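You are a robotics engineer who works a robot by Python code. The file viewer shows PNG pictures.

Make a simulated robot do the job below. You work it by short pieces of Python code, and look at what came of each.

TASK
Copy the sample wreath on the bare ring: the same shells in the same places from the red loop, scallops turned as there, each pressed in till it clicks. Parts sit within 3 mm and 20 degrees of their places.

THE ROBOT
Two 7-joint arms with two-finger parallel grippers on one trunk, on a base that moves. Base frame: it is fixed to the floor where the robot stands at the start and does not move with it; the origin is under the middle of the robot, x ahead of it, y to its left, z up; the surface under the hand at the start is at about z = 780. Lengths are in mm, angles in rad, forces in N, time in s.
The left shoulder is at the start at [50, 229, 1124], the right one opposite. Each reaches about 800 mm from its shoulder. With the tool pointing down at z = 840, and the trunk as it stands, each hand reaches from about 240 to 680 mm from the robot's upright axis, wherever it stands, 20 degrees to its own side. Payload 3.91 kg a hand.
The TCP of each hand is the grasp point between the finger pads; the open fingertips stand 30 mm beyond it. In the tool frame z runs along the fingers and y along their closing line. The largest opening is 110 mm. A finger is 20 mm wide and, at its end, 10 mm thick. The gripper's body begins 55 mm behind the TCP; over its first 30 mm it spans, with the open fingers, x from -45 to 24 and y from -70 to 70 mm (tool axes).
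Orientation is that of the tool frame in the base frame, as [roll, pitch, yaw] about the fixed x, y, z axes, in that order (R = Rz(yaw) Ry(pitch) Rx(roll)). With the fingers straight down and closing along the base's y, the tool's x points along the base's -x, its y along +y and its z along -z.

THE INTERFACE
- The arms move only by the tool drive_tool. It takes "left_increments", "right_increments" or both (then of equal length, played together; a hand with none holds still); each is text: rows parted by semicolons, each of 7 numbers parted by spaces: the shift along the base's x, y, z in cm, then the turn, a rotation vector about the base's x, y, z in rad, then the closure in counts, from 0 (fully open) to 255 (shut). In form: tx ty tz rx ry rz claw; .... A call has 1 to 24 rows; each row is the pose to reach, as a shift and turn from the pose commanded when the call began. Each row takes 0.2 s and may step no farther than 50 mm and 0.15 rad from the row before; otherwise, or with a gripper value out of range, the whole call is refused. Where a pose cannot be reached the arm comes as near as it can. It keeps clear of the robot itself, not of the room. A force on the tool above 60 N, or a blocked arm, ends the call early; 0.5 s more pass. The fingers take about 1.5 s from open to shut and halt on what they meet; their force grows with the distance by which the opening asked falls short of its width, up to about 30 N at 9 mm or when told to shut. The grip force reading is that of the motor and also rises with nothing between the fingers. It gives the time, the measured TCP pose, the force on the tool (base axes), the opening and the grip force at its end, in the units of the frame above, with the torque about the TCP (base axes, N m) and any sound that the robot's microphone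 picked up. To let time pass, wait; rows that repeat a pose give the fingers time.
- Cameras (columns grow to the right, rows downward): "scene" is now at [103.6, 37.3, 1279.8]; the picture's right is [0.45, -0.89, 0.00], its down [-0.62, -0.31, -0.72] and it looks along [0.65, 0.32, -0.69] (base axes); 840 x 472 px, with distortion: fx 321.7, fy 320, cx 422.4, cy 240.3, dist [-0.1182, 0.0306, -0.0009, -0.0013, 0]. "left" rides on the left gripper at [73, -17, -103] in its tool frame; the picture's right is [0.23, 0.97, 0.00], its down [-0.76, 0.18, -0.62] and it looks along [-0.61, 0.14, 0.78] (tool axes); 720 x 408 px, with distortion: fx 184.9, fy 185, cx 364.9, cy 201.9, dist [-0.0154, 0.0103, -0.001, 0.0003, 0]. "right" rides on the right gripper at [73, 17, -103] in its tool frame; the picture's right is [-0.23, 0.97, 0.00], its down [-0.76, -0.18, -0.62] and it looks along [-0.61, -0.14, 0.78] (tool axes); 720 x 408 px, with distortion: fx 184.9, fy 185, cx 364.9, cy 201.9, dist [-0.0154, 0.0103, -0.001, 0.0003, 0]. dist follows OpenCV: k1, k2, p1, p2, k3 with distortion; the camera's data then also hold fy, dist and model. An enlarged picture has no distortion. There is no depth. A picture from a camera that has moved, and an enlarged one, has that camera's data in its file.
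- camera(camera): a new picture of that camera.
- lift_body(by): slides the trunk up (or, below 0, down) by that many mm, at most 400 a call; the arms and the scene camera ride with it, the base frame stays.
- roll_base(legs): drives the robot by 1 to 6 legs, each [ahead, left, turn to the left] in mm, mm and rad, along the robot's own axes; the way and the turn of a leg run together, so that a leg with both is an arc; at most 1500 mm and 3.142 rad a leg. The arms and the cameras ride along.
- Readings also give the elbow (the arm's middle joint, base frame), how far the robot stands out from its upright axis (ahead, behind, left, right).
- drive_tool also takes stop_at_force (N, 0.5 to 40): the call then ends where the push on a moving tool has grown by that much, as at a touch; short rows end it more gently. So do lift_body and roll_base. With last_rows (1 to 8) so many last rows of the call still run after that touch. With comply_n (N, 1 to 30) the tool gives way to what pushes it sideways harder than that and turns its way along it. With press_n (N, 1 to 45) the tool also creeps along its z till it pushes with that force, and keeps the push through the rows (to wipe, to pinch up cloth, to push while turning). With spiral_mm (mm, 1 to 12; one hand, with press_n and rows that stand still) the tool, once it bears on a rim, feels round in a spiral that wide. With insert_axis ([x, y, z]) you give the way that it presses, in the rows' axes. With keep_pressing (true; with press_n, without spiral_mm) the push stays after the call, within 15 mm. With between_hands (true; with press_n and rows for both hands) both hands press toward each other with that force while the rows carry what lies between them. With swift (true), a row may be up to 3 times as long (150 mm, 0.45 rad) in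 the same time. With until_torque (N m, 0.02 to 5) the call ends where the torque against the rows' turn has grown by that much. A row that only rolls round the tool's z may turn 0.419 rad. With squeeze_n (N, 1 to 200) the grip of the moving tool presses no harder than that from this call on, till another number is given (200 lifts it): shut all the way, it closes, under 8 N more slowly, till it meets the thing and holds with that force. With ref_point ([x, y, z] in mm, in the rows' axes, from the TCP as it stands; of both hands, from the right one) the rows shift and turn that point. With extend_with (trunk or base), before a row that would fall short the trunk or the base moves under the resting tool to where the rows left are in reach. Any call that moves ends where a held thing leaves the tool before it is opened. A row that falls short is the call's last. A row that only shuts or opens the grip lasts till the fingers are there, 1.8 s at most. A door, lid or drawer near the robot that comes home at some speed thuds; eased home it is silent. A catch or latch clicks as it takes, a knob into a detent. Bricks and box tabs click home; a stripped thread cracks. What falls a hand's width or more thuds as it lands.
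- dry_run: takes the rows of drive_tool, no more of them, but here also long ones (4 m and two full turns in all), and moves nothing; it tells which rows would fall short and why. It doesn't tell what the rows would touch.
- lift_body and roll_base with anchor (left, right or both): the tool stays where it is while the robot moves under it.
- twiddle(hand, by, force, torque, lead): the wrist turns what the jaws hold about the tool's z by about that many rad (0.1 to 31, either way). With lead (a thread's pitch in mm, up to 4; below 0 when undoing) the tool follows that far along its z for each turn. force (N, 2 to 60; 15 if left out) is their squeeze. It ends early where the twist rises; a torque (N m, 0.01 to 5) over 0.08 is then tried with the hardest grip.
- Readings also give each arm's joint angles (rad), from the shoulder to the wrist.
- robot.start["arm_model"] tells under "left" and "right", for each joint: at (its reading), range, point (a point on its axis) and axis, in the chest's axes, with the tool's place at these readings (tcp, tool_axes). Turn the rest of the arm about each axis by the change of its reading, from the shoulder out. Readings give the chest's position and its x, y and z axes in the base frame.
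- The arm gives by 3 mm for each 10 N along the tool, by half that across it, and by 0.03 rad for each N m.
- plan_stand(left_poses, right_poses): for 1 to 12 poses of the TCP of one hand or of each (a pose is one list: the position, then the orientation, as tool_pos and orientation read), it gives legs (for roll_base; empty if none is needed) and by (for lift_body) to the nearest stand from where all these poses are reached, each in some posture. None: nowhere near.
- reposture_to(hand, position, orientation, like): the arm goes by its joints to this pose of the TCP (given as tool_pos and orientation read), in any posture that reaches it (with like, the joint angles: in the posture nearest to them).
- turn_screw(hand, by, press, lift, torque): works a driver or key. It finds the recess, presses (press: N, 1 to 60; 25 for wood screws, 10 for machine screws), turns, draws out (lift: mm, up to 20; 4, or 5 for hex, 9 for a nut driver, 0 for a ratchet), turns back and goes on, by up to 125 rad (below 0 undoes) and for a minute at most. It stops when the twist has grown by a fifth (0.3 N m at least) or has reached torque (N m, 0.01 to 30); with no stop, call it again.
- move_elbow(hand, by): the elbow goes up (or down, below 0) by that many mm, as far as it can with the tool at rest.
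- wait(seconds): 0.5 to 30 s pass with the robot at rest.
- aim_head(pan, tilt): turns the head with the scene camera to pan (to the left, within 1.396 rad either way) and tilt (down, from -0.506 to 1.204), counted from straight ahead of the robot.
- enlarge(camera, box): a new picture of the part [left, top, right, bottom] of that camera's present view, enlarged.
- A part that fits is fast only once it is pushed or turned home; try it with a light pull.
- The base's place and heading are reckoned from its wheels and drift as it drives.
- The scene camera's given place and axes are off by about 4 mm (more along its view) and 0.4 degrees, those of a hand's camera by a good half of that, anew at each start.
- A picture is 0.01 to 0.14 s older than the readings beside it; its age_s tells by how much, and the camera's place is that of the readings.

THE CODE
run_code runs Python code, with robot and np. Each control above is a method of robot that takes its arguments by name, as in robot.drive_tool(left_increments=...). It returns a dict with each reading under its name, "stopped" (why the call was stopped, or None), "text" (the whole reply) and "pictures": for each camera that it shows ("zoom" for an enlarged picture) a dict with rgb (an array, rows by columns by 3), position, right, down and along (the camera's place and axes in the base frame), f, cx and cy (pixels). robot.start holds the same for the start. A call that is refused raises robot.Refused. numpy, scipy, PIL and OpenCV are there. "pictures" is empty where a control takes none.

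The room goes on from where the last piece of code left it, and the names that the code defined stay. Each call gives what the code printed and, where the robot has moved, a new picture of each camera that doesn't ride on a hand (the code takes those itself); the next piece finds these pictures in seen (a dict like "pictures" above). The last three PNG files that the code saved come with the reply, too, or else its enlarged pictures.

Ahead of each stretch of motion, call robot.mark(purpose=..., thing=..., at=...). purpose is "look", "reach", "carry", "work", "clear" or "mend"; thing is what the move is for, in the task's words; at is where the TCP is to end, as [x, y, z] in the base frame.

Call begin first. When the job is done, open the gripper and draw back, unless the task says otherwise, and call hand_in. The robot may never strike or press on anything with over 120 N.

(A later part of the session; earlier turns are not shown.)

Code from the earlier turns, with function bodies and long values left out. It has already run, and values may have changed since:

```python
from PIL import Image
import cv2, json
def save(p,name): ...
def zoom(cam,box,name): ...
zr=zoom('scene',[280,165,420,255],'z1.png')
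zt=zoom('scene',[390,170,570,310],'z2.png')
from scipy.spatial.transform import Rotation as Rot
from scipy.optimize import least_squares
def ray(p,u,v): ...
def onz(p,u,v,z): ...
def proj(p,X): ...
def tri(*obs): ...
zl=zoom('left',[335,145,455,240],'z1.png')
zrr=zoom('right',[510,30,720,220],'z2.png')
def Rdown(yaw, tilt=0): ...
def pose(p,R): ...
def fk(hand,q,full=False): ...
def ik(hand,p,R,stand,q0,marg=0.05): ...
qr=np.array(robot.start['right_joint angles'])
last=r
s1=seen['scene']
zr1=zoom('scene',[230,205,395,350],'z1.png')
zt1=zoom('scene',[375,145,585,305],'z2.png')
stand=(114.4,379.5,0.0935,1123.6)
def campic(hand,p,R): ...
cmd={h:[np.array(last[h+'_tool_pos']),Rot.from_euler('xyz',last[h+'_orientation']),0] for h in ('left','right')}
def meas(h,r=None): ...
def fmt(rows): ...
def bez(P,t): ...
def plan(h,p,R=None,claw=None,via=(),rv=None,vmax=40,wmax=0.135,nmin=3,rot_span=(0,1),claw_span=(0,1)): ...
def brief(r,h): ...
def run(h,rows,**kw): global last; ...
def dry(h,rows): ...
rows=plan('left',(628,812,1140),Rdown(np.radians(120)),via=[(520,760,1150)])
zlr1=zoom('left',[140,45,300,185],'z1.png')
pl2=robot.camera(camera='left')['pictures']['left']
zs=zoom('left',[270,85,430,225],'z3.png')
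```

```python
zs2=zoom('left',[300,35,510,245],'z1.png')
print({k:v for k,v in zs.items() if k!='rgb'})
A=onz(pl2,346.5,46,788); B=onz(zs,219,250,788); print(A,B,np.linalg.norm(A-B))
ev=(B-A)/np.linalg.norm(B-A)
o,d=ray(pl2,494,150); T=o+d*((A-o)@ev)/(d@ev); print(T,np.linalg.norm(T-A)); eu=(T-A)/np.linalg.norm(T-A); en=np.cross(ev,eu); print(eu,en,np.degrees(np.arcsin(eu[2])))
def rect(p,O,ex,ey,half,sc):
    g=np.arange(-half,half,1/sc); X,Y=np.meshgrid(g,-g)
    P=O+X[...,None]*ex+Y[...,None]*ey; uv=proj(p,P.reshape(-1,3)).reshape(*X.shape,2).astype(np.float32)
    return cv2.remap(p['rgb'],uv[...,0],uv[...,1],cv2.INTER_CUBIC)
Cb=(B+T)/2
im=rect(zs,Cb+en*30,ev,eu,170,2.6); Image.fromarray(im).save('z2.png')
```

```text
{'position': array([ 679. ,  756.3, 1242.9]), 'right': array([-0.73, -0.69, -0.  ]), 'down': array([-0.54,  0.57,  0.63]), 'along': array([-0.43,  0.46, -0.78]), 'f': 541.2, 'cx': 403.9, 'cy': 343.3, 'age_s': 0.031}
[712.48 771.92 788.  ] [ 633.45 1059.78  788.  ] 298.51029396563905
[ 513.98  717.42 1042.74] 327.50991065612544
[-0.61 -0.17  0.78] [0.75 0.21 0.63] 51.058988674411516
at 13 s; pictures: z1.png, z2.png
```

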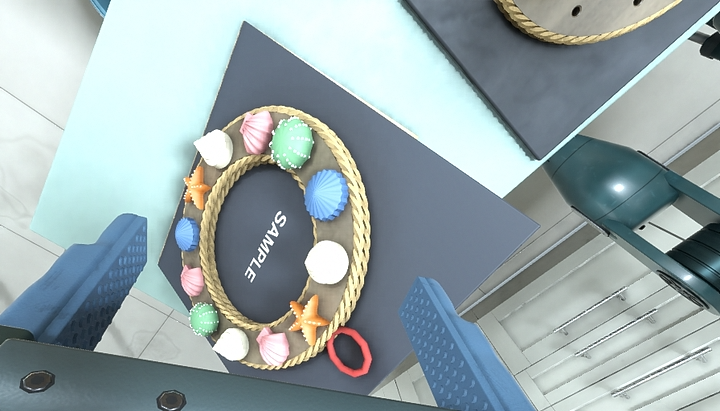

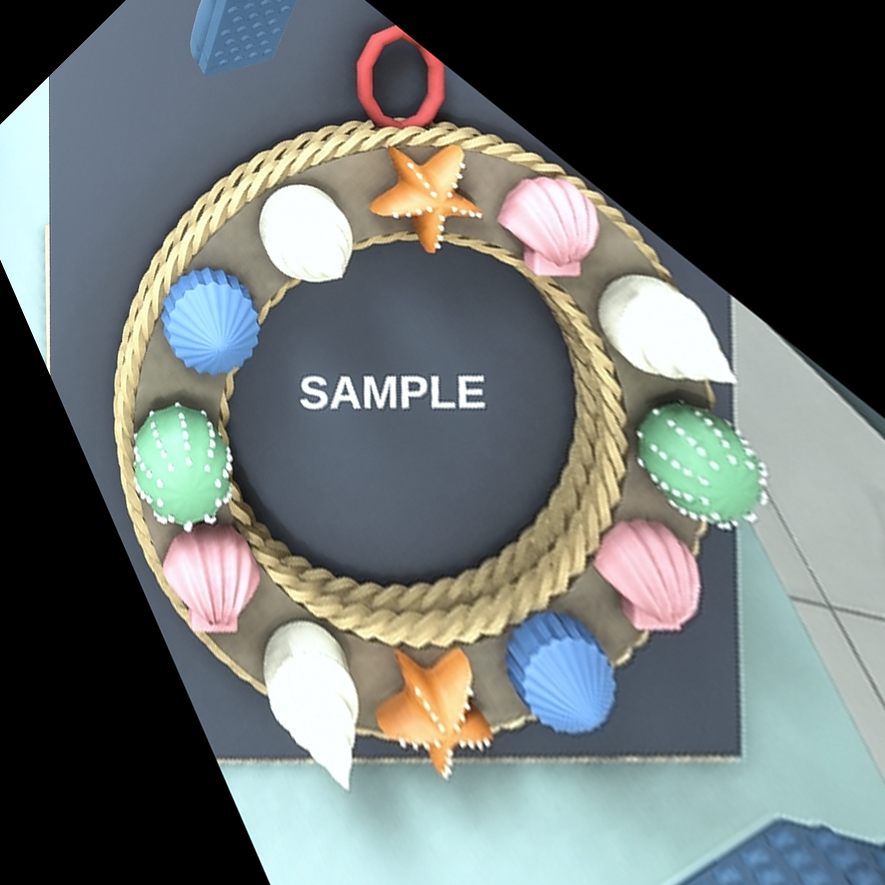

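```python
pr1=robot.camera(camera='right')['pictures']['right']; save(pr1,'z1.png')
im=rect(zt1,np.array([650,160,808.]),np.array([0,-1,0.]),np.array([1,0,0.]),175,2.6); Image.fromarray(im).save('z2.png')
holes1=[(407,93),(492.5,88),(563.5,116),(604,173),(601.5,250),(548,328),(453,382),(347,389),(266,347),(236.5,273.5),(261,194),(324,130)]
H1=np.array([onz(zr1,*h,811) for h in holes1]); print(H1,H1.mean(0),np.linalg.norm(H1-H1.mean(0),axis=1))
print(onz(zt1,256.5,283.5,801),onz(zt1,185.5,133,801))
```

```text
[[657.83 490.6  811.  ]
 [649.69 439.57 811.  ]
 [617.11 399.49 811.  ]
 [569.22 381.27 811.  ]
 [518.24 389.13 811.  ]
 [478.36 421.46 811.  ]
 [459.9  469.48 811.  ]
 [468.34 519.93 811.  ]
 [501.02 560.26 811.  ]
 [549.1  579.   811.  ]
 [599.89 570.82 811.  ]
 [639.59 538.53 811.  ]] [559.02 479.96 811.  ] [99.37 99.26 99.25 99.21 99.57 99.65 99.67 99.1  99.06 99.53 99.62 99.6 ]
[594.78 267.58 801.  ] [754.31 284.59 801.  ]
at 13 s; pictures: z1.png, z2.png
```

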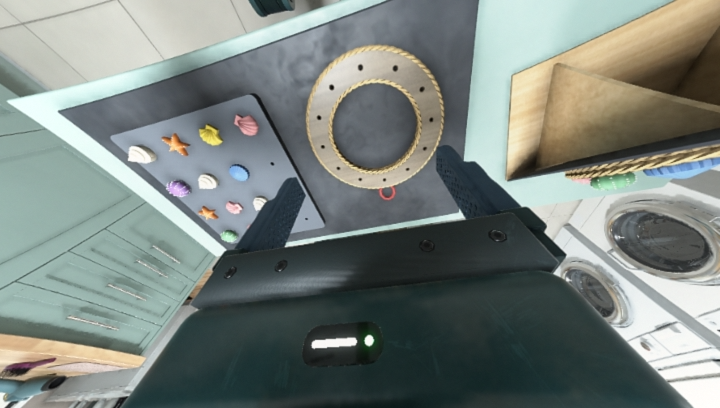

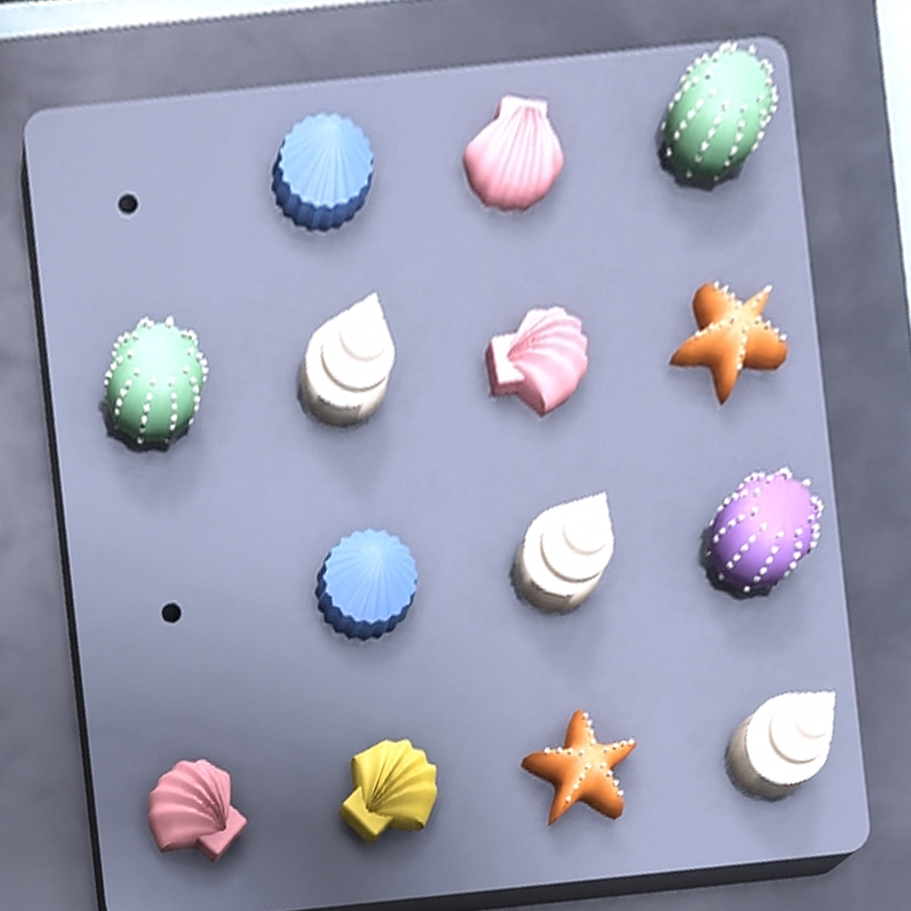

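```python
def zoom_at(cam,p,X,half,name=None):
    u,v=proj(p,X)[0]; W,Hh=(840,472) if cam=='scene' else (720,408); hv=half*Hh/W
    box=[int(max(0,u-half)),int(max(0,v-hv)),int(min(W,u+half)),int(min(Hh,v+hv))]
    zz=robot.enlarge(camera=cam,box=box)['pictures']['zoom']
    if name: save(zz,name)
    return zz
zrr1=zoom('right',[295,38,455,205],'z1.png')
zrt1=zoom('right',[110,90,330,250],'z2.png')
zsc=zoom_at('scene',s1,[520,220,805],55,'z3.png')
```

```text
at 13 s; pictures: z1.png, z2.png, z3.png
```

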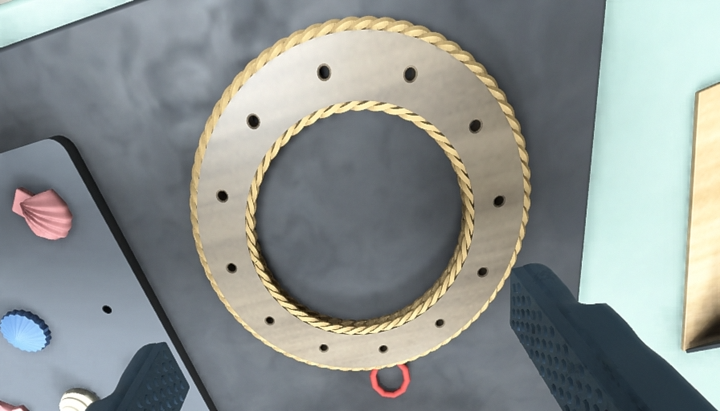

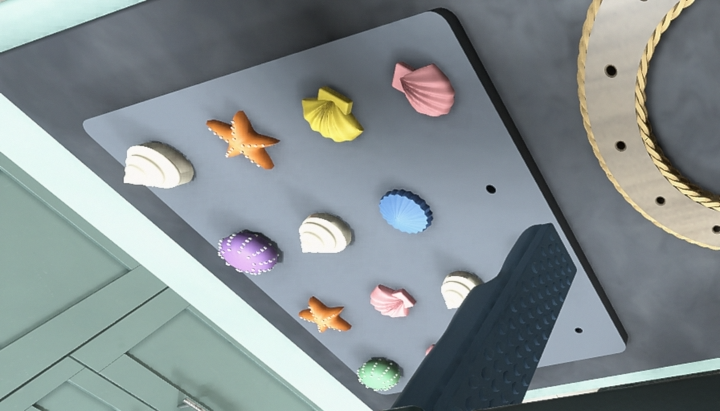

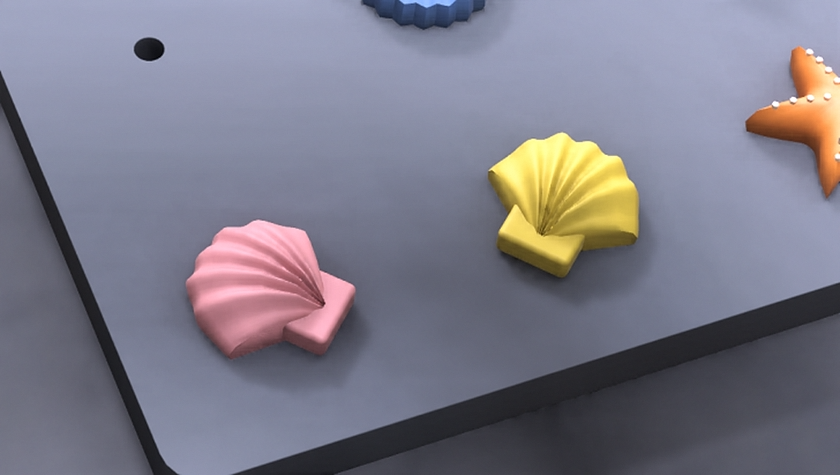

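```python
def hole_uv(p,X,rad=7,sc=8):
    # centre of the dark disc near X, found in a rectified patch
    X=np.array(X,float)
    for it in range(2):
        im=rect(p,X,np.array([1,0,0.]),np.array([0,1,0.]),rad+(3 if it==0 else 0),sc); g=cv2.GaussianBlur(im.mean(2).astype(np.float32),(0,0),1.5); n=g.shape[0]
        bg=np.median(g); lo=np.percentile(g,1); m=(g<lo+0.42*(bg-lo)).astype(np.uint8)
        k,lab,st,cen=cv2.connectedComponentsWithStats(m)
        c=[i for i in range(1,k) if 15<st[i,4]/sc**2<75 and 0.7<st[i,2]/st[i,3]<1.4 and st[i,4]>0.6*st[i,2]*st[i,3]]
        if not c or bg-lo<25: return None
        i=min(c,key=lambda i:np.linalg.norm(cen[i]-n/2))
        X=X+[(cen[i][0]-n/2)/sc,-(cen[i][1]-n/2)/sc,0]
    return proj(p,X)[0],2*np.sqrt(st[i,4]/np.pi)/sc,X
OBS=[]
def add_obs(cam,view,stand_id,p,pts):
    out=[]
    for pid,X in pts.items():
        u,v=proj(p,X)[0]
        if not(10<u<p['rgb'].shape[1]-10 and 10<v<p['rgb'].shape[0]-10): continue
        h=hole_uv(p,X)
        if h is None: continue
        OBS.append(dict(cam=cam,view=view,st=stand_id,p={k:v for k,v in p.items() if k!='rgb'},pid=pid,uv=h[0])); out.append((pid,round(h[1],1),(h[2]-X)[:2].round(1).tolist()))
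    print(view,out)
P0={('h',i):H1[i]+[1,-1,-1] for i in range(12)}; P0[('t',1,0)]=np.array([595.5,266.5,801]); P0[('t',3,0)]=np.array([755,283.5,801])
for cam,view,st,p in [('scene','s0',0,zr),('scene','s0',0,zt),('left','l0',0,zl),('right','r0',0,zrr),('scene','s1',1,zr1),('scene','s1',1,zt1),('left','l1',1,zlr1),('right','r1',1,zrr1),('right','r1',1,zrt1)]:
    add_obs(cam,view,st,p,P0)
```

```text
s0 [(('h', 0), np.float64(6.1), [-0.9, -4.7]), (('h', 1), np.float64(6.1), [-1.1, -4.6]), (('h', 2), np.float64(6.2), [-0.8, -4.5]), (('h', 3), np.float64(6.3), [-0.9, -4.6]), (('h', 4), np.float64(6.4), [-0.5, -4.3]), (('h', 5), np.float64(6.4), [-0.4, -4.0]), (('h', 6), np.float64(6.3), [-0.2, -3.8]), (('h', 7), np.float64(6.2), [-0.4, -3.2]), (('h', 8), np.float64(6.2), [-0.6, -3.4]), (('h', 9), np.float64(6.1), [-0.6, -3.8]), (('h', 10), np.float64(6.0), [-0.8, -3.9]), (('h', 11), np.float64(6.0), [-0.8, -4.3])]
s0 [(('h', 0), np.float64(5.8), [-0.8, -4.4]), (('h', 1), np.float64(6.0), [-0.9, -4.3]), (('h', 2), np.float64(6.0), [-0.7, -4.3]), (('h', 3), np.float64(6.2), [-0.7, -4.4]), (('h', 4), np.float64(6.3), [-0.4, -4.1]), (('t', 1, 0), np.float64(7.2), [0.1, -1.2]), (('t', 3, 0), np.float64(7.0), [-0.5, -1.7])]
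l0 [(('h', 0), np.float64(6.5), [1.6, -1.2]), (('h', 1), np.float64(6.5), [1.9, -1.4]), (('h', 2), np.float64(6.6), [2.2, -1.6]), (('h', 3), np.float64(6.6), [1.7, -2.1]), (('h', 4), np.float64(6.5), [1.5, -2.1]), (('h', 5), np.float64(6.5), [1.0, -1.9]), (('h', 6), np.float64(6.5), [0.6, -1.6]), (('h', 7), np.float64(6.5), [0.1, -0.9]), (('h', 9), np.float64(6.4), [-0.0, -0.9]), (('h', 10), np.float64(6.3), [0.3, -0.7]), (('h', 11), np.float64(6.3), [1.0, -0.9]), (('t', 1, 0), np.float64(7.3), [2.8, -2.5])]
r0 [(('h', 0), np.float64(5.5), [4.1, 1.9]), (('h', 1), np.float64(5.8), [4.2, 1.4]), (('h', 2), np.float64(5.9), [4.3, 1.1]), (('h', 3), np.float64(6.1), [3.6, 0.6]), (('h', 4), np.float64(6.2), [3.2, 1.1]), (('h', 5), np.float64(6.2), [2.6, 1.8]), (('h', 6), np.float64(6.2), [2.3, 2.8]), (('h', 7), np.float64(6.0), [2.0, 4.0]), (('h', 8), np.float64(6.0), [2.1, 4.3]), (('h', 9), np.float64(5.9), [2.7, 4.0]), (('h', 10), np.float64(5.7), [3.3, 3.7]), (('h', 11), np.float64(5.6), [3.9, 3.0])]
s1 [(('h', 0), np.float64(6.5), [-0.2, 1.1]), (('h', 1), np.float64(6.5), [-0.3, 1.2]), (('h', 2), np.float64(6.6), [-0.2, 1.3]), (('h', 3), np.float64(6.7), [-0.4, 0.9]), (('h', 4), np.float64(6.7), [-0.3, 1.1]), (('h', 5), np.float64(6.6), [-0.5, 1.1]), (('h', 6), np.float64(6.6), [-0.4, 1.2]), (('h', 7), np.float64(6.5), [-0.7, 1.7]), (('h', 8), np.float64(6.7), [-0.7, 1.5]), (('h', 9), np.float64(6.9), [-0.5, 1.3]), (('h', 10), np.float64(6.5), [-0.6, 1.5]), (('h', 11), np.float64(6.5), [-0.3, 1.3]), (('t', 1, 0), np.float64(7.2), [-0.4, 1.2])]
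s1 [(('h', 2), np.float64(6.7), [-0.3, 1.3]), (('h', 3), np.float64(6.6), [-0.6, 1.0]), (('h', 4), np.float64(6.7), [-0.4, 1.1]), (('t', 1, 0), np.float64(7.2), [-0.5, 1.3]), (('t', 3, 0), np.float64(7.0), [-0.4, 1.2])]
l1 [(('h', 0), np.float64(6.3), [-1.6, 1.4]), (('h', 1), np.float64(6.2), [-1.3, 1.3]), (('h', 2), np.float64(6.2), [-1.1, 1.0]), (('h', 3), np.float64(6.3), [-1.5, 0.4]), (('h', 4), np.float64(6.4), [-1.7, 0.4]), (('h', 5), np.float64(6.4), [-2.3, 0.6]), (('h', 6), np.float64(6.6), [-2.6, 0.9]), (('h', 7), np.float64(6.6), [-3.0, 1.7]), (('h', 8), np.float64(6.6), [-3.3, 1.7]), (('h', 9), np.float64(7.1), [-2.7, 1.8]), (('h', 10), np.float64(6.7), [-2.6, 2.0]), (('t', 1, 0), np.float64(7.2), [-1.6, -4.5]), (('t', 3, 0), np.float64(7.0), [-0.3, -3.8])]
r1 [(('h', 0), np.float64(6.5), [-0.7, 1.0]), (('h', 1), np.float64(6.4), [-0.6, 0.9]), (('h', 2), np.float64(6.3), [-0.3, 0.5]), (('h', 3), np.float64(6.7), [-0.5, -0.1]), (('h', 4), np.float64(6.8), [-0.8, 0.0]), (('h', 5), np.float64(7.1), [-1.5, 0.2]), (('h', 6), np.float64(6.7), [-1.9, 0.6]), (('h', 7), np.float64(6.8), [-2.2, 1.7]), (('h', 8), np.float64(6.8), [-2.3, 1.8]), (('h', 9), np.float64(6.7), [-1.9, 1.9]), (('h', 10), np.float64(6.6), [-1.6, 1.9]), (('h', 11), np.float64(6.4), [-1.2, 1.6]), (('t', 1, 0), np.float64(6.9), [-1.7, -3.1])]
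r1 [(('h', 2), np.float64(6.4), [-0.2, 0.5]), (('h', 3), np.float64(6.5), [-0.6, -0.1]), (('h', 4), np.float64(6.7), [-0.8, 0.0]), (('t', 1, 0), np.float64(7.0), [-1.6, -3.1]), (('t', 3, 0), np.float64(6.5), [-0.1, -2.1])]
at 13 s; pictures: none, as the robot has not moved
```

```python
def corr(p,m,w=None):
    Rc=np.stack([p['right'],p['down'],p['along']],1); q=dict(p)
    pos=p['position']+Rc@m[:3]; Rn=Rc@cv2.Rodrigues(np.array(m[3:6])/1000)[0]
    if w is not None: pos=pos+w[:3]; Rn=cv2.Rodrigues(np.array(w[3:6])/1000)[0]@Rn
    q.update(position=pos,right=Rn[:,0],down=Rn[:,1],along=Rn[:,2]); return q
CUR=1
def point(g,pid):
    if pid[0]=='h':
        a=g[3]-pid[1]*np.pi/6; return np.array([g[0]+g[4]*np.cos(a),g[1]+g[4]*np.sin(a),g[2]])
    i,j=pid[1:]; c,s_=np.cos(g[8]),np.sin(g[8])
    return np.array([g[5]+c*i*g[9]+s_*j*g[10],g[6]+s_*i*g[9]-c*j*g[10],g[7]])
G=np.array([560,480,811,0.108,100,515,257,803,0.108,80,76.])
def BA(verbose=True):
    global G,MNT
    cams=['scene','left','right']; views=sorted({o['view'] for o in OBS}); sts=sorted({o['st'] for o in OBS}-{CUR})
    def un(x):
        k=11; m={c:x[k+6*i:k+6*i+6] for i,c in enumerate(cams)}; k+=18
        w={c:x[k+6*i:k+6*i+6] for i,c in enumerate(views)}; k+=6*len(views)
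        return x[:11],m,w,{c:x[k+3*i:k+3*i+3] for i,c in enumerate(sts)}
    groups={}
    for o in OBS: groups.setdefault((o['view'],o['p']['cx'],o['p']['f']),[]).append(o)
    def f(x):
        g,m,w,d=un(x); res=[]
        for os_ in groups.values():
            o=os_[0]; X=np.array([point(g,a['pid']) for a in os_])
            if o['st'] in d:
                dd=d[o['st']]; X=X+[dd[0],dd[1],0]+np.cross([0,0,dd[2]/1000],X-[114,378,0])
            p=corr(o['p'],m[o['cam']],w[o['view']]); dep=(X-p['position'])@p['along']
            res.append(((proj(p,X)-[a['uv'] for a in os_])*(dep/p['f'])[:,None]/0.3).ravel())
        for c in cams: res.append(m[c]/(np.r_[3,3,5,5,5,5] if c=='scene' else np.r_[1.5,1.5,2.5,3,3,3]))
        for v in views: res.append(w[v]/np.r_[.5,.5,.5,1.5,1.5,1.5])
        for k in sts: res.append(d[k]/[4,4,6])
        res.append([(g[10]-76)/2])
        return np.concatenate(res)
    r=least_squares(f,np.r_[G,np.zeros(18+6*len(views)+3*len(sts))]); g,m,w,d=un(r.x); G=g; MNT=m
    sd=np.sqrt(np.diag(np.linalg.inv(r.jac.T@r.jac)))
    if verbose:
        with np.printoptions(precision=3): print('G',g,'\nsd',sd[:11])
        print(m,d,'rms',np.sqrt(np.mean(r.fun[:2*len(OBS)]**2))*0.3); print({k:v for k,v in w.items() if k[0]=='r'})
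BA()
```

```text
G [560.673 479.508 809.286   0.109 100.294 514.384 257.462 805.118   0.109  80.165  76.   ] 
sd [1.635 1.089 2.438 0.002 0.465 1.54  1.606 2.481 0.002 0.395 2.   ]
{'scene': array([ 0.59, -2.  , -3.32,  0.71,  1.15, -5.43]), 'left': array([-0.75,  0.77,  0.94, -0.93,  0.38, -0.01]), 'right': array([-0.74, -0.82,  1.62, -4.23,  0.62, -1.4 ])} {0: array([ 2.29, -1.11, -1.01])} rms 0.0681621956934205
{'r0': array([-0.05, -0.18, -0.33, -1.35, -0.07,  0.22]), 'r1': array([-0.01,  0.11,  0.22,  1.09, -0.84,  0.15])}
at 13 s; pictures: none, as the robot has not moved
```

```python
def one(h,p,yaw,claw=0):
    p0,R0,_=cmd[h]; y0=np.arctan2(*(-R0.as_matrix()[:2,0])[::-1])
    return list((np.array(p)-p0)/10)+[0,0,yaw-y0,claw]
for pid in [('t',3,3),('t',3,2),('h',10),('h',9),('h',11),('t',0,0)]:
    p=point(G,pid)+[0,0,34]
    for st in (stand,(114.4,379.5,0.3,1123.6)):
        q,e,el=ik('right',p,Rdown(-1.47),st,np.r_[qr[:6],-0.5]); print(pid,p,q,round(e,1),el)
    dry('right',[one('right',p+[0,0,60],-1.47),one('right',p,-1.47)])
```

```text
('t', 3, 3) [778.3   57.03 839.12] [ 1.4   0.42 -1.5   0.33 -1.62  1.42 -1.67] 0.0 [ 481.73   76.06 1074.77]
('t', 3, 3) [778.3   57.03 839.12] [ 1.34  0.94 -1.49  0.88 -1.61  1.4  -1.43] 0.0 [ 486.34    5.87 1079.44]
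2 rows: every row is in reach
('t', 3, 2) [770.01 132.58 839.12] [ 1.39  0.44 -1.51  0.63 -1.65  1.43 -1.39] 0.0 [ 479.49   69.03 1073.27]
('t', 3, 2) [770.01 132.58 839.12] [ 1.36  0.88 -1.52  1.03 -1.63  1.41 -1.22] 0.0 [ 495.54   20.67 1079.45]
2 rows: every row is in reach
('h', 10) [601.08 571.3  843.29] [ 1.37 -0.35 -1.57  0.67 -1.74  1.46 -0.55] 3.6 [ 451.29  307.18 1067.86]
('h', 10) [601.08 571.3  843.29] [ 1.38 -0.   -1.56  1.03 -1.74  1.48 -0.33] 0.0 [ 514.35  285.01 1063.73]
2 rows: every row is in reach
('h', 9) [549.77 579.21 843.29] [ 1.35 -0.31 -1.58  0.91 -1.77  1.49 -0.35] 0.0 [ 456.51  294.69 1061.  ]
('h', 9) [549.77 579.21 843.29] [ 1.37  0.01 -1.58  1.22 -1.76  1.49 -0.15] 0.0 [ 514.97  281.83 1061.03]
2 rows: every row is in reach
('h', 11) [641.56 538.8  843.29] [ 1.39 -0.35 -1.57  0.5  -1.71  1.45 -0.72] 0.7 [ 452.1   307.25 1072.11]
('h', 11) [641.56 538.8  843.29] [ 1.35  0.07 -1.49  0.99 -1.79  1.5  -0.45] 0.0 [ 520.1   264.87 1058.14]
2 rows: every row is in reach
('t', 0, 0) [514.38 257.46 839.12] [ 1.31  0.79 -1.58  2.03 -1.83  1.47 -0.33] 0.0 [ 427.98  -28.51 1063.2 ]
('t', 0, 0) [514.38 257.46 839.12] [ 1.07  1.08 -1.35  2.21 -1.89  1.52 -0.27] 0.0 [ 446.35  -34.7  1049.71]
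2 rows: every row is in reach
at 13 s; pictures: scene
```

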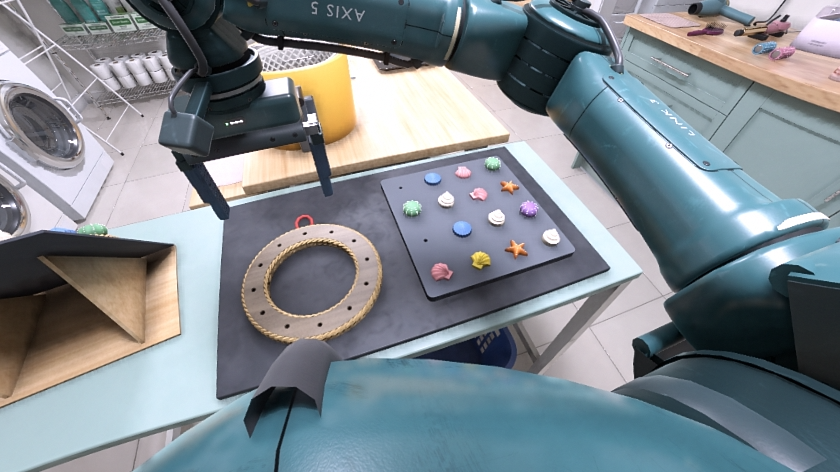

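```python
zk=zoom('left',[480,0,720,260],'z1.png')
zk2=zoom('scene',[380,290,720,440],'z2.png')
print(last['stands out'])
for zz in (0,200,430,600): print(zz,onz(pl2,505,120,zz),onz(pl2,580,55,zz))
```

```text
[623.0, 295.0, 465.0, 295.0]
0 [-195.59  381.74    0.  ] [-147.84   -5.16    0.  ]
200 [-54.85 442.01 200.  ] [-14.79 117.37 200.  ]
430 [106.99 511.32 430.  ] [138.22 258.28 430.  ]
600 [226.61 562.55 600.  ] [251.31 362.43 600.  ]
at 13 s; pictures: z1.png, z2.png
```

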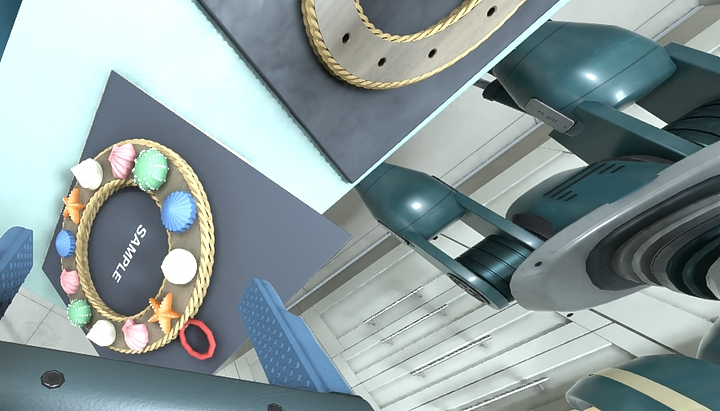

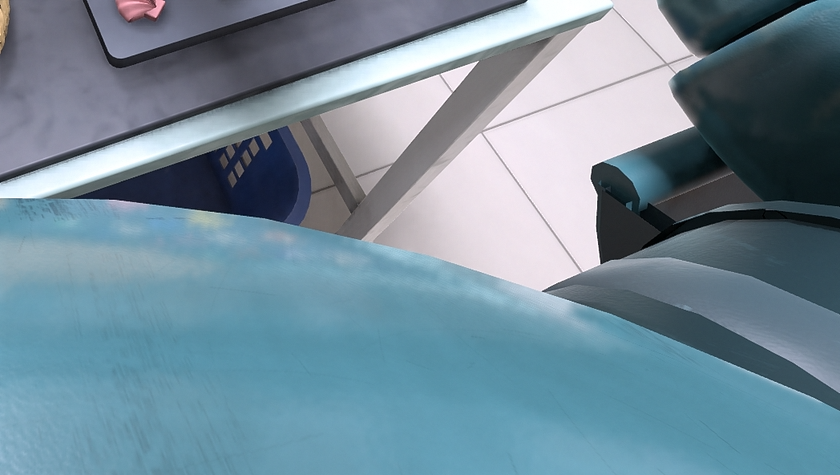

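```python
robot.mark(purpose='reach',thing='shells on the tray and bare ring',at=[494,547,1046])
r=robot.roll_base(legs=[[0,0,0.2]]); brief(r,'right'); print(r['robot x, y, heading'])
r=robot.aim_head(pan=-0.53,tilt=0.85); last=r; brief(r,'left')
for h in ('left','right'): cmd[h]=[*meas(h),0]
stand=(*r['chest position'][:2],np.arctan2(r['chest axes'][0][1],r['chest axes'][0][0]),r['chest position'][2]); print(stand)
s2=robot.camera(camera='scene')['pictures']['scene']; pr2=robot.camera(camera='right')['pictures']['right']; pl3=robot.camera(camera='left')['pictures']['left']
zr2=zoom_at('scene',s2,[545,480,811],125); zt2=zoom_at('scene',s2,[630,160,806],130,'z1.png')
zrr2=zoom_at('right',pr2,[535,480,811],135); zrt2=zoom_at('right',pr2,[620,200,806],135,'z2.png')
zs3=zoom_at('left',pl3,[600,890,915],140,'z3.png')
CUR=2
FREE=[('h',i) for i in range(12)]+[('t',1,0),('t',3,0)]
def free_pts(): return {k:point(G,k) for k in FREE}
for cam,view,p in [('scene','s2',zr2),('scene','s2',zt2),('right','r2',zrr2),('right','r2',zrt2)]: add_obs(cam,view,2,p,free_pts())
BA()
```

```text
right t 14.7 pos [497.7, 547.3, 1046.4] ori [3.141, 0.0, -2.852] F [0.4, 0.1, 0.5] M [0.01, -0.01, 0.02] w 110.0 gf 0.0 q [1.691, 0.086, -1.353, 1.506, -1.463, 1.806, -1.695] chest z 1123.4
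  > stops so far: 1
[116.6, 384.4, 0.291]
left t 15.8 pos [533.7, 903.4, 1140.8] ori [-3.139, 0.004, -0.849] F [0.1, 0.0, 0.6] M [0.0, 0.01, 0.0] w 110.0 gf 0.1 q [-0.829, 2.539, 0.716, 0.927, 2.25, -1.662, 2.096] chest z 1123.4
  > stops so far: 1
(114.4, 379.5, np.float64(0.290690496422914), 1123.4)
s2 [(('h', 0), np.float64(6.6), [-0.8, -0.6]), (('h', 1), np.float64(6.5), [-1.3, -0.3]), (('h', 2), np.float64(6.7), [-1.4, 0.2]), (('h', 3), np.float64(6.9), [-1.2, 0.6]), (('h', 4), np.float64(6.7), [-0.8, 0.7]), (('h', 5), np.float64(6.6), [-0.4, 0.7]), (('h', 6), np.float64(6.6), [0.1, 0.6]), (('h', 7), np.float64(6.5), [0.5, 0.3]), (('h', 8), np.float64(6.6), [0.6, -0.1]), (('h', 9), np.float64(6.6), [0.6, -0.4]), (('h', 10), np.float64(6.6), [0.3, -0.7]), (('h', 11), np.float64(6.5), [-0.3, -0.8]), (('t', 1, 0), np.float64(7.2), [-2.5, 1.4])]
s2 [(('h', 2), np.float64(6.8), [-1.5, 0.1]), (('h', 3), np.float64(6.9), [-1.2, 0.5]), (('h', 4), np.float64(6.7), [-0.9, 0.8]), (('t', 1, 0), np.float64(7.2), [-2.6, 1.5]), (('t', 3, 0), np.float64(7.0), [-3.7, 0.5])]
r2 [(('h', 0), np.float64(6.4), [1.0, -1.4]), (('h', 1), np.float64(6.3), [0.8, -1.4]), (('h', 2), np.float64(6.3), [0.7, -1.4]), (('h', 3), np.float64(6.4), [0.7, -1.3]), (('h', 4), np.float64(6.5), [0.6, -1.1]), (('h', 5), np.float64(6.6), [0.4, -0.9]), (('h', 6), np.float64(6.9), [0.6, -0.7]), (('h', 7), np.float64(6.6), [0.9, -0.5]), (('h', 8), np.float64(6.7), [1.0, -0.6]), (('h', 9), np.float64(6.6), [1.1, -0.7]), (('h', 10), np.float64(6.6), [1.2, -0.9]), (('h', 11), np.float64(6.5), [1.1, -1.2]), (('t', 1, 0), np.float64(6.9), [0.3, -1.9])]
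r2 [(('h', 1), np.float64(6.3), [0.9, -1.5]), (('h', 2), np.float64(6.4), [0.8, -1.5]), (('h', 3), np.float64(6.3), [0.7, -1.4]), (('h', 4), np.float64(6.5), [0.6, -1.1]), (('h', 5), np.float64(6.7), [0.5, -0.9]), (('t', 1, 0), np.float64(7.0), [0.3, -1.9]), (('t', 3, 0), np.float64(6.6), [0.6, -2.3])]
G [561.769 478.872 809.673   0.106 100.181 514.921 257.242 805.558   0.106  80.07   76.   ] 
sd [1.678 1.134 2.373 0.002 0.438 1.568 1.56  2.41  0.002 0.369 2.   ]
{'scene': array([-0.1 , -2.05, -2.94,  0.82,  1.6 , -5.16]), 'left': array([-0.59,  0.77,  1.05, -0.94,  0.16,  0.3 ]), 'right': array([-0.43, -0.97,  1.23, -3.68,  0.78, -0.81])} {0: array([ 1.09, -1.49,  1.02]), 1: array([-1.14,  0.01,  2.25])} rms 0.06737276967398721
{'r0': array([ 0.01, -0.15, -0.45, -1.97, -0.3 ,  0.09]), 'r1': array([ 0.17,  0.07,  0.08,  0.84, -1.25,  0.19]), 'r2': array([-0.26, -0.01,  0.26,  0.81,  1.  ,  0.  ])}
at 16 s; pictures: scene, z1.png, z2.png, z3.png
```

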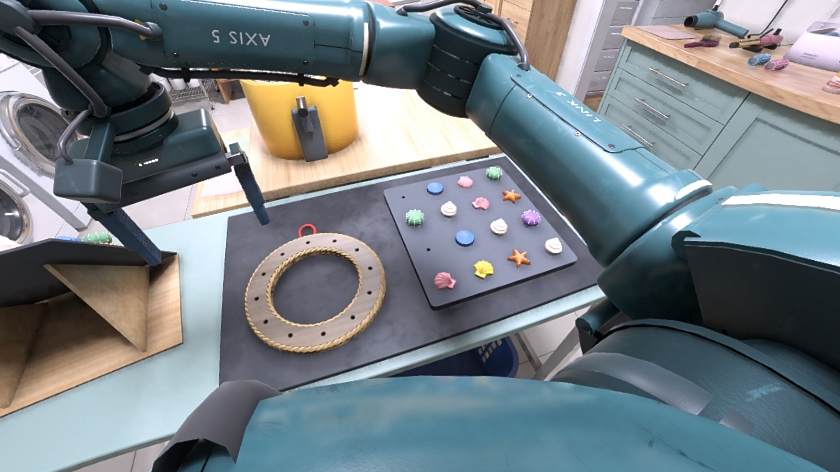

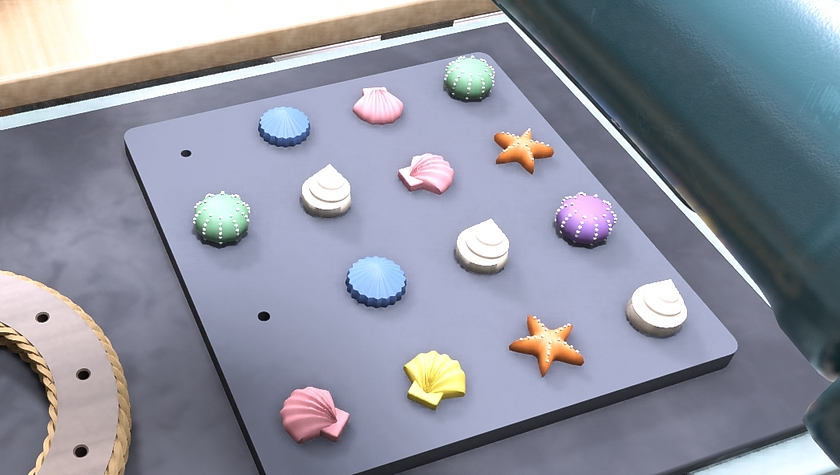

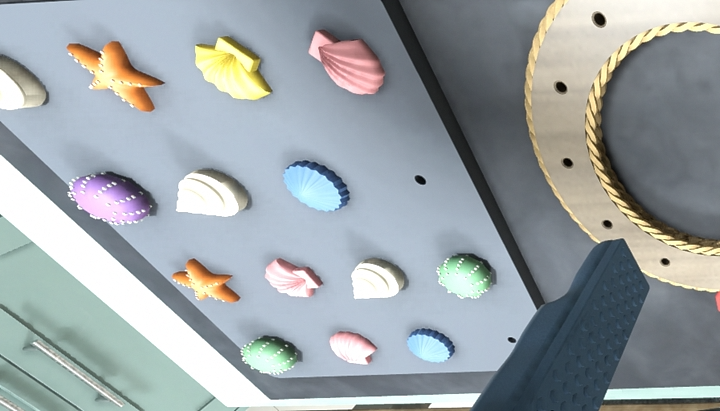

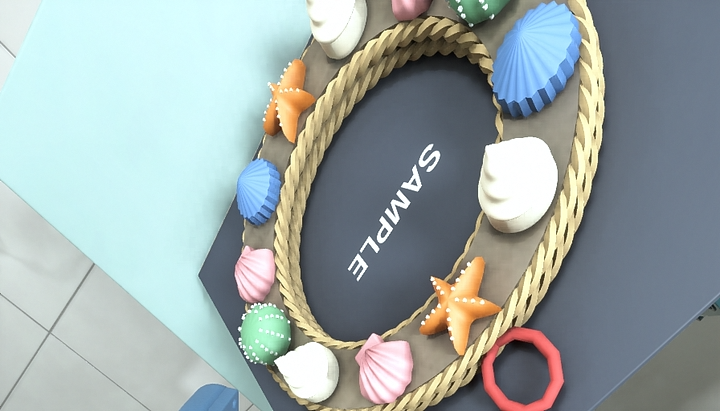

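```python
cS=lambda p:corr(p,MNT['scene']); cR=lambda p:corr(p,MNT['right']); cL=lambda p:corr(p,MNT['left'])
a,b=cS(zt2),cR(zrt2)
for nm,pid,u1,u2 in [('whelk',('t',1,2),(493,219.5),(176,211)),('whelk',('t',2,1),(330.5,165),(352,298)),('limpet',('t',1,1),(380,261),(305,194))]:
    X,e=tri((a,*u1),(b,*u2)); print(nm,X,e,X-point(G,pid))
ZS={};ZR={}
for i in range(4):
    for j in range(4):
        X=point(G,('t',i,j))+[0,0,10]
        ZS[i,j]=zoom_at('scene',s2,X,45); ZR[i,j]=zoom_at('right',pr2,X,45)
def crop(p,X,half_mm=32,size=400):
    u,v=proj(p,X)[0]; sc=p['f']/((X-p['position'])@p['along']); k=size/(2*half_mm*sc)
    M=np.array([[k,0,size/2-k*u],[0,k,size/2-k*v]]); q=dict(p); q['rgb']=cv2.warpAffine(p['rgb'],M,(size,size),flags=cv2.INTER_CUBIC)
    q['f']=p['f']*k; q['cx']=k*p['cx']+M[0,2]; q['cy']=k*p['cy']+M[1,2]; return q
keys=[(0,0),(2,2),(3,2)]
CS={k:crop(cS(ZS[k]),point(G,('t',*k))+[0,0,10]) for k in ZS}; CR={k:crop(cR(ZR[k]),point(G,('t',*k))+[0,0,10],38) for k in ZS}
Image.fromarray(np.vstack([np.hstack([CS[k]['rgb'] for k in keys]),np.hstack([CR[k]['rgb'] for k in keys])])).save('z1.png')
keys=[(0,2),(2,3),(1,1)]
Image.fromarray(np.vstack([np.hstack([CS[k]['rgb'] for k in keys]),np.hstack([CR[k]['rgb'] for k in keys])])).save('z2.png')
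keys=[(2,0),(1,2),(2,1)]
Image.fromarray(np.vstack([np.hstack([CS[k]['rgb'] for k in keys]),np.hstack([CR[k]['rgb'] for k in keys])])).save('z3.png')
```

```text
whelk [611.7 113.9 838.6] [1.0, 1.0] [ 1.01 -0.71 33.04]
whelk [680.9 199.4 841.4] [1.1, 1.1] [-1.33  0.71 35.84]
limpet [605.9 188.6 820.8] [1.9, 1.9] [ 3.29 -1.58 15.24]
at 16 s; pictures: z1.png, z2.png, z3.png
```

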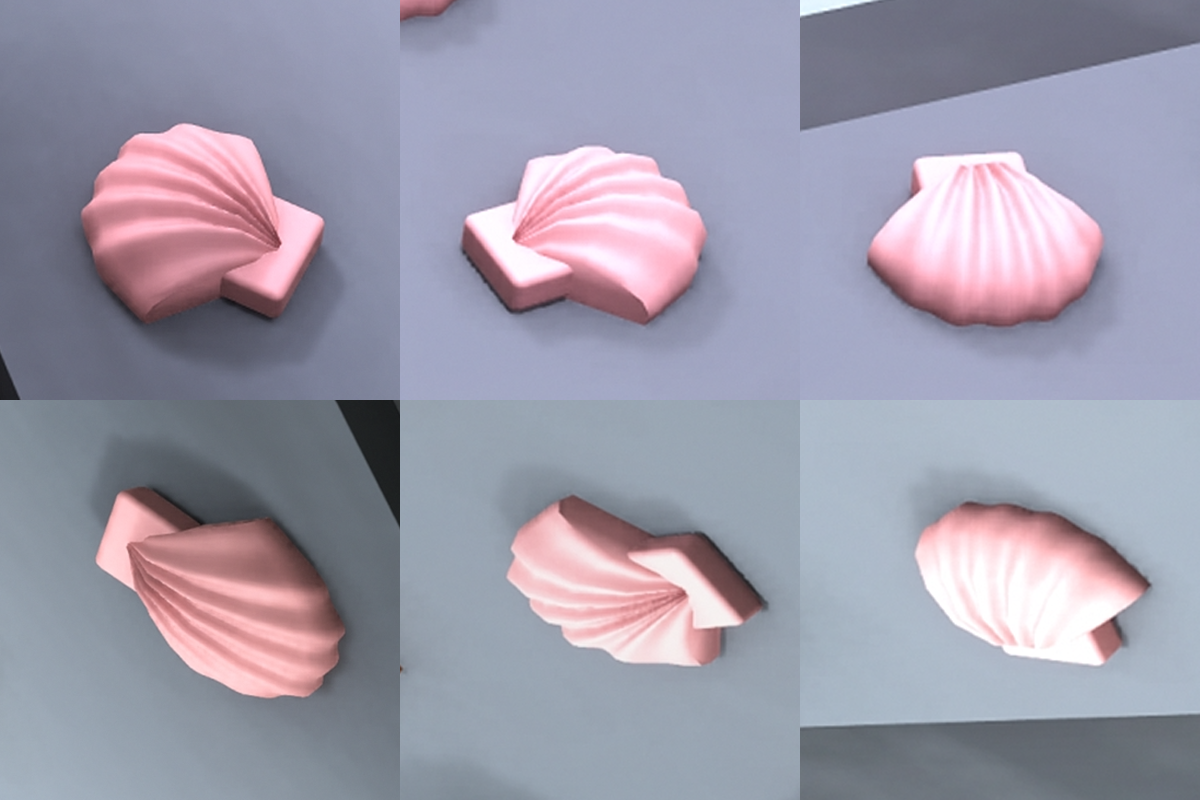

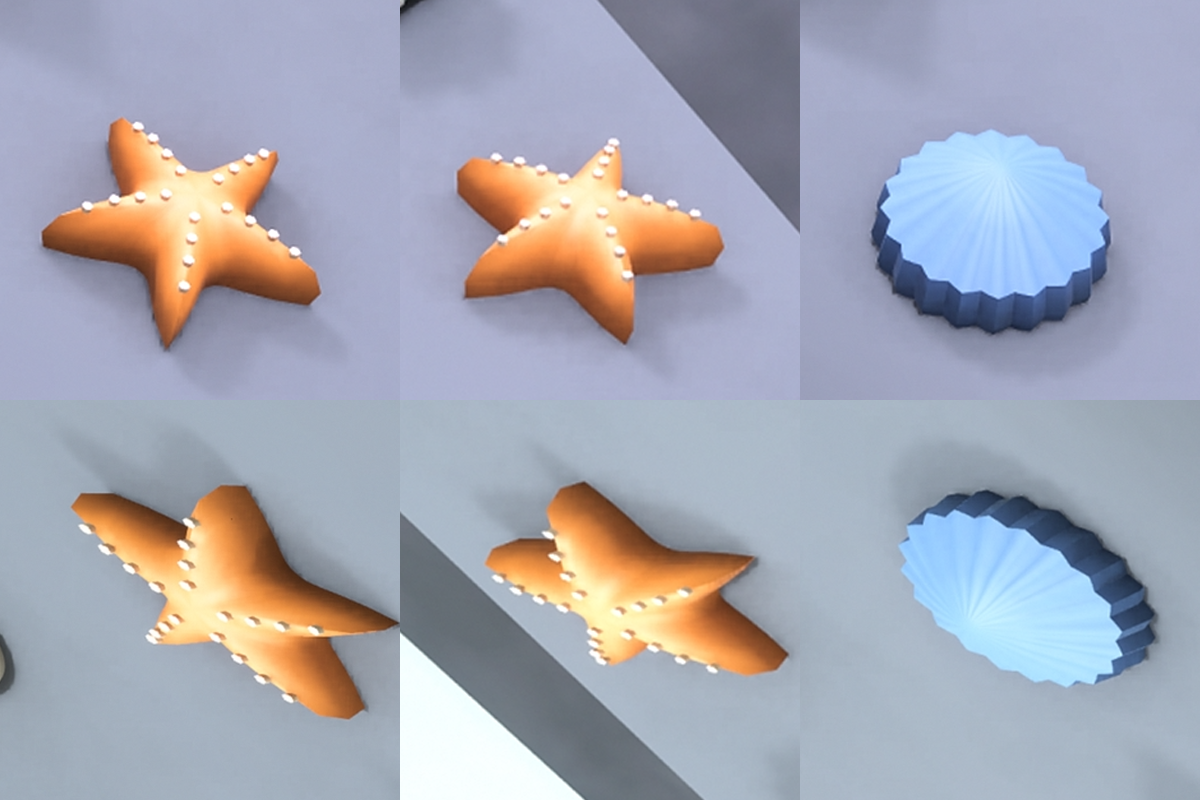

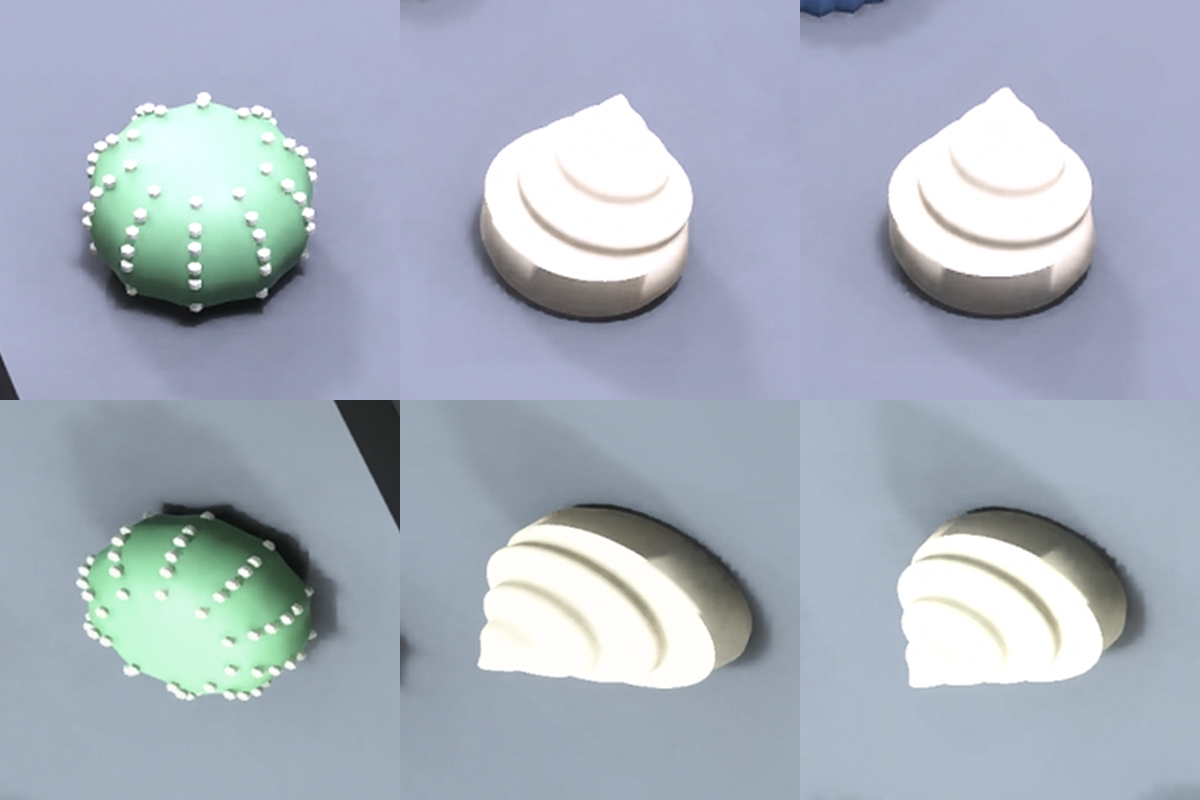

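```python
zt_=G[7]
def rel(k,C,uv,dz=0): return (onz(C[k],*uv,zt_+dz)-point(G,('t',*k)))[:2]
def az(v): return np.degrees(np.arctan2(v[1],v[0]))
for k,h1,h2,fc,u1,u2 in [((0,0),(276,320),(323,245),(145,323),(280,246),(130,145)),((2,2),(62,249),(112,310),(246,324),(115,238),(288,192))]:
    a1,a2,f1=rel(k,CS,h1),rel(k,CS,h2),rel(k,CS,fc); U=tri((CS[k],*u1),(CR[k],*u2)); u=U[0]-point(G,('t',*k))
    print(k,a1,a2,'mid',np.linalg.norm(a1+a2)/2,az(a1+a2),'edge',az(a2-a1),np.linalg.norm(a2-a1),'fan corner',np.linalg.norm(f1),az(f1),'umbo',u,az(u),U[1])
k=(3,2); a1,a2=rel(k,CS,(115,157),8),rel(k,CS,(221,153),8); print(k,az(a1+a2),np.linalg.norm(a1+a2)/2,az(a2-a1),az(rel(k,CS,(68,263))))
for k,t in [((0,2),[(43,246),(167,348),(312,305)]),((2,3),[(66,297),(226,344),(316,264)])]:
    print(k,[(round(np.linalg.norm(rel(k,CS,u)),1),round(az(rel(k,CS,u)),1)) for u in t])
def topview(p,X,half=30,sc=6.5,circ=(18,)):
    im=rect(p,np.array(X,float),np.array([0,-1,0.]),np.array([1,0,0.]),half,sc).copy(); n=im.shape[0]//2
    for c in circ: cv2.circle(im,(n,n),int(round(c*sc)),(255,255,0),1,cv2.LINE_AA)
    cv2.drawMarker(im,(n,n),(0,0,0),cv2.MARKER_CROSS,14,1); return im
keys=[(0,0),(2,2),(3,2),(1,1),(1,2),(0,3)]
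ims=[topview(cS(ZS[k]),point(G,('t',*k))) for k in keys]
Image.fromarray(np.vstack([np.hstack(ims[:3]),np.hstack(ims[3:])])).save('z1.png')
zf=zoom('right',[200,120,560,300],'z2.png')
```

```text
(0, 0) [-18.44  -7.82] [ -6.59 -19.37] mid 18.47917435483031 -132.63927790989067 edge -44.27514074052345 16.55055682014106 fan corner 18.974887453214343 138.29953763900085 umbo [ -8.32 -11.24   5.84] -126.50784435466578 [0.5, 0.5]
(2, 2) [ 4.19 20.57] [-11.23  17.56] mid 19.38543785912026 100.45855061239678 edge -168.98014694960793 15.717342537511058 fan corner 19.293783635006786 -173.74628973508146 umbo [-0.91 14.18  6.44] 93.6533476393437 [0.6, 0.6]
(3, 2) 1.1278154164088523 14.693427222560707 -99.70268043362869 86.20122824179595
(0, 2) [(np.float64(23.4), np.float64(80.6)), (np.float64(23.1), np.float64(148.0)), (np.float64(22.1), np.float64(-140.9))]
(2, 3) [(np.float64(24.7), np.float64(105.7)), (np.float64(23.1), np.float64(171.4)), (np.float64(20.5), np.float64(-114.5))]
at 16 s; pictures: z1.png, z2.png
```

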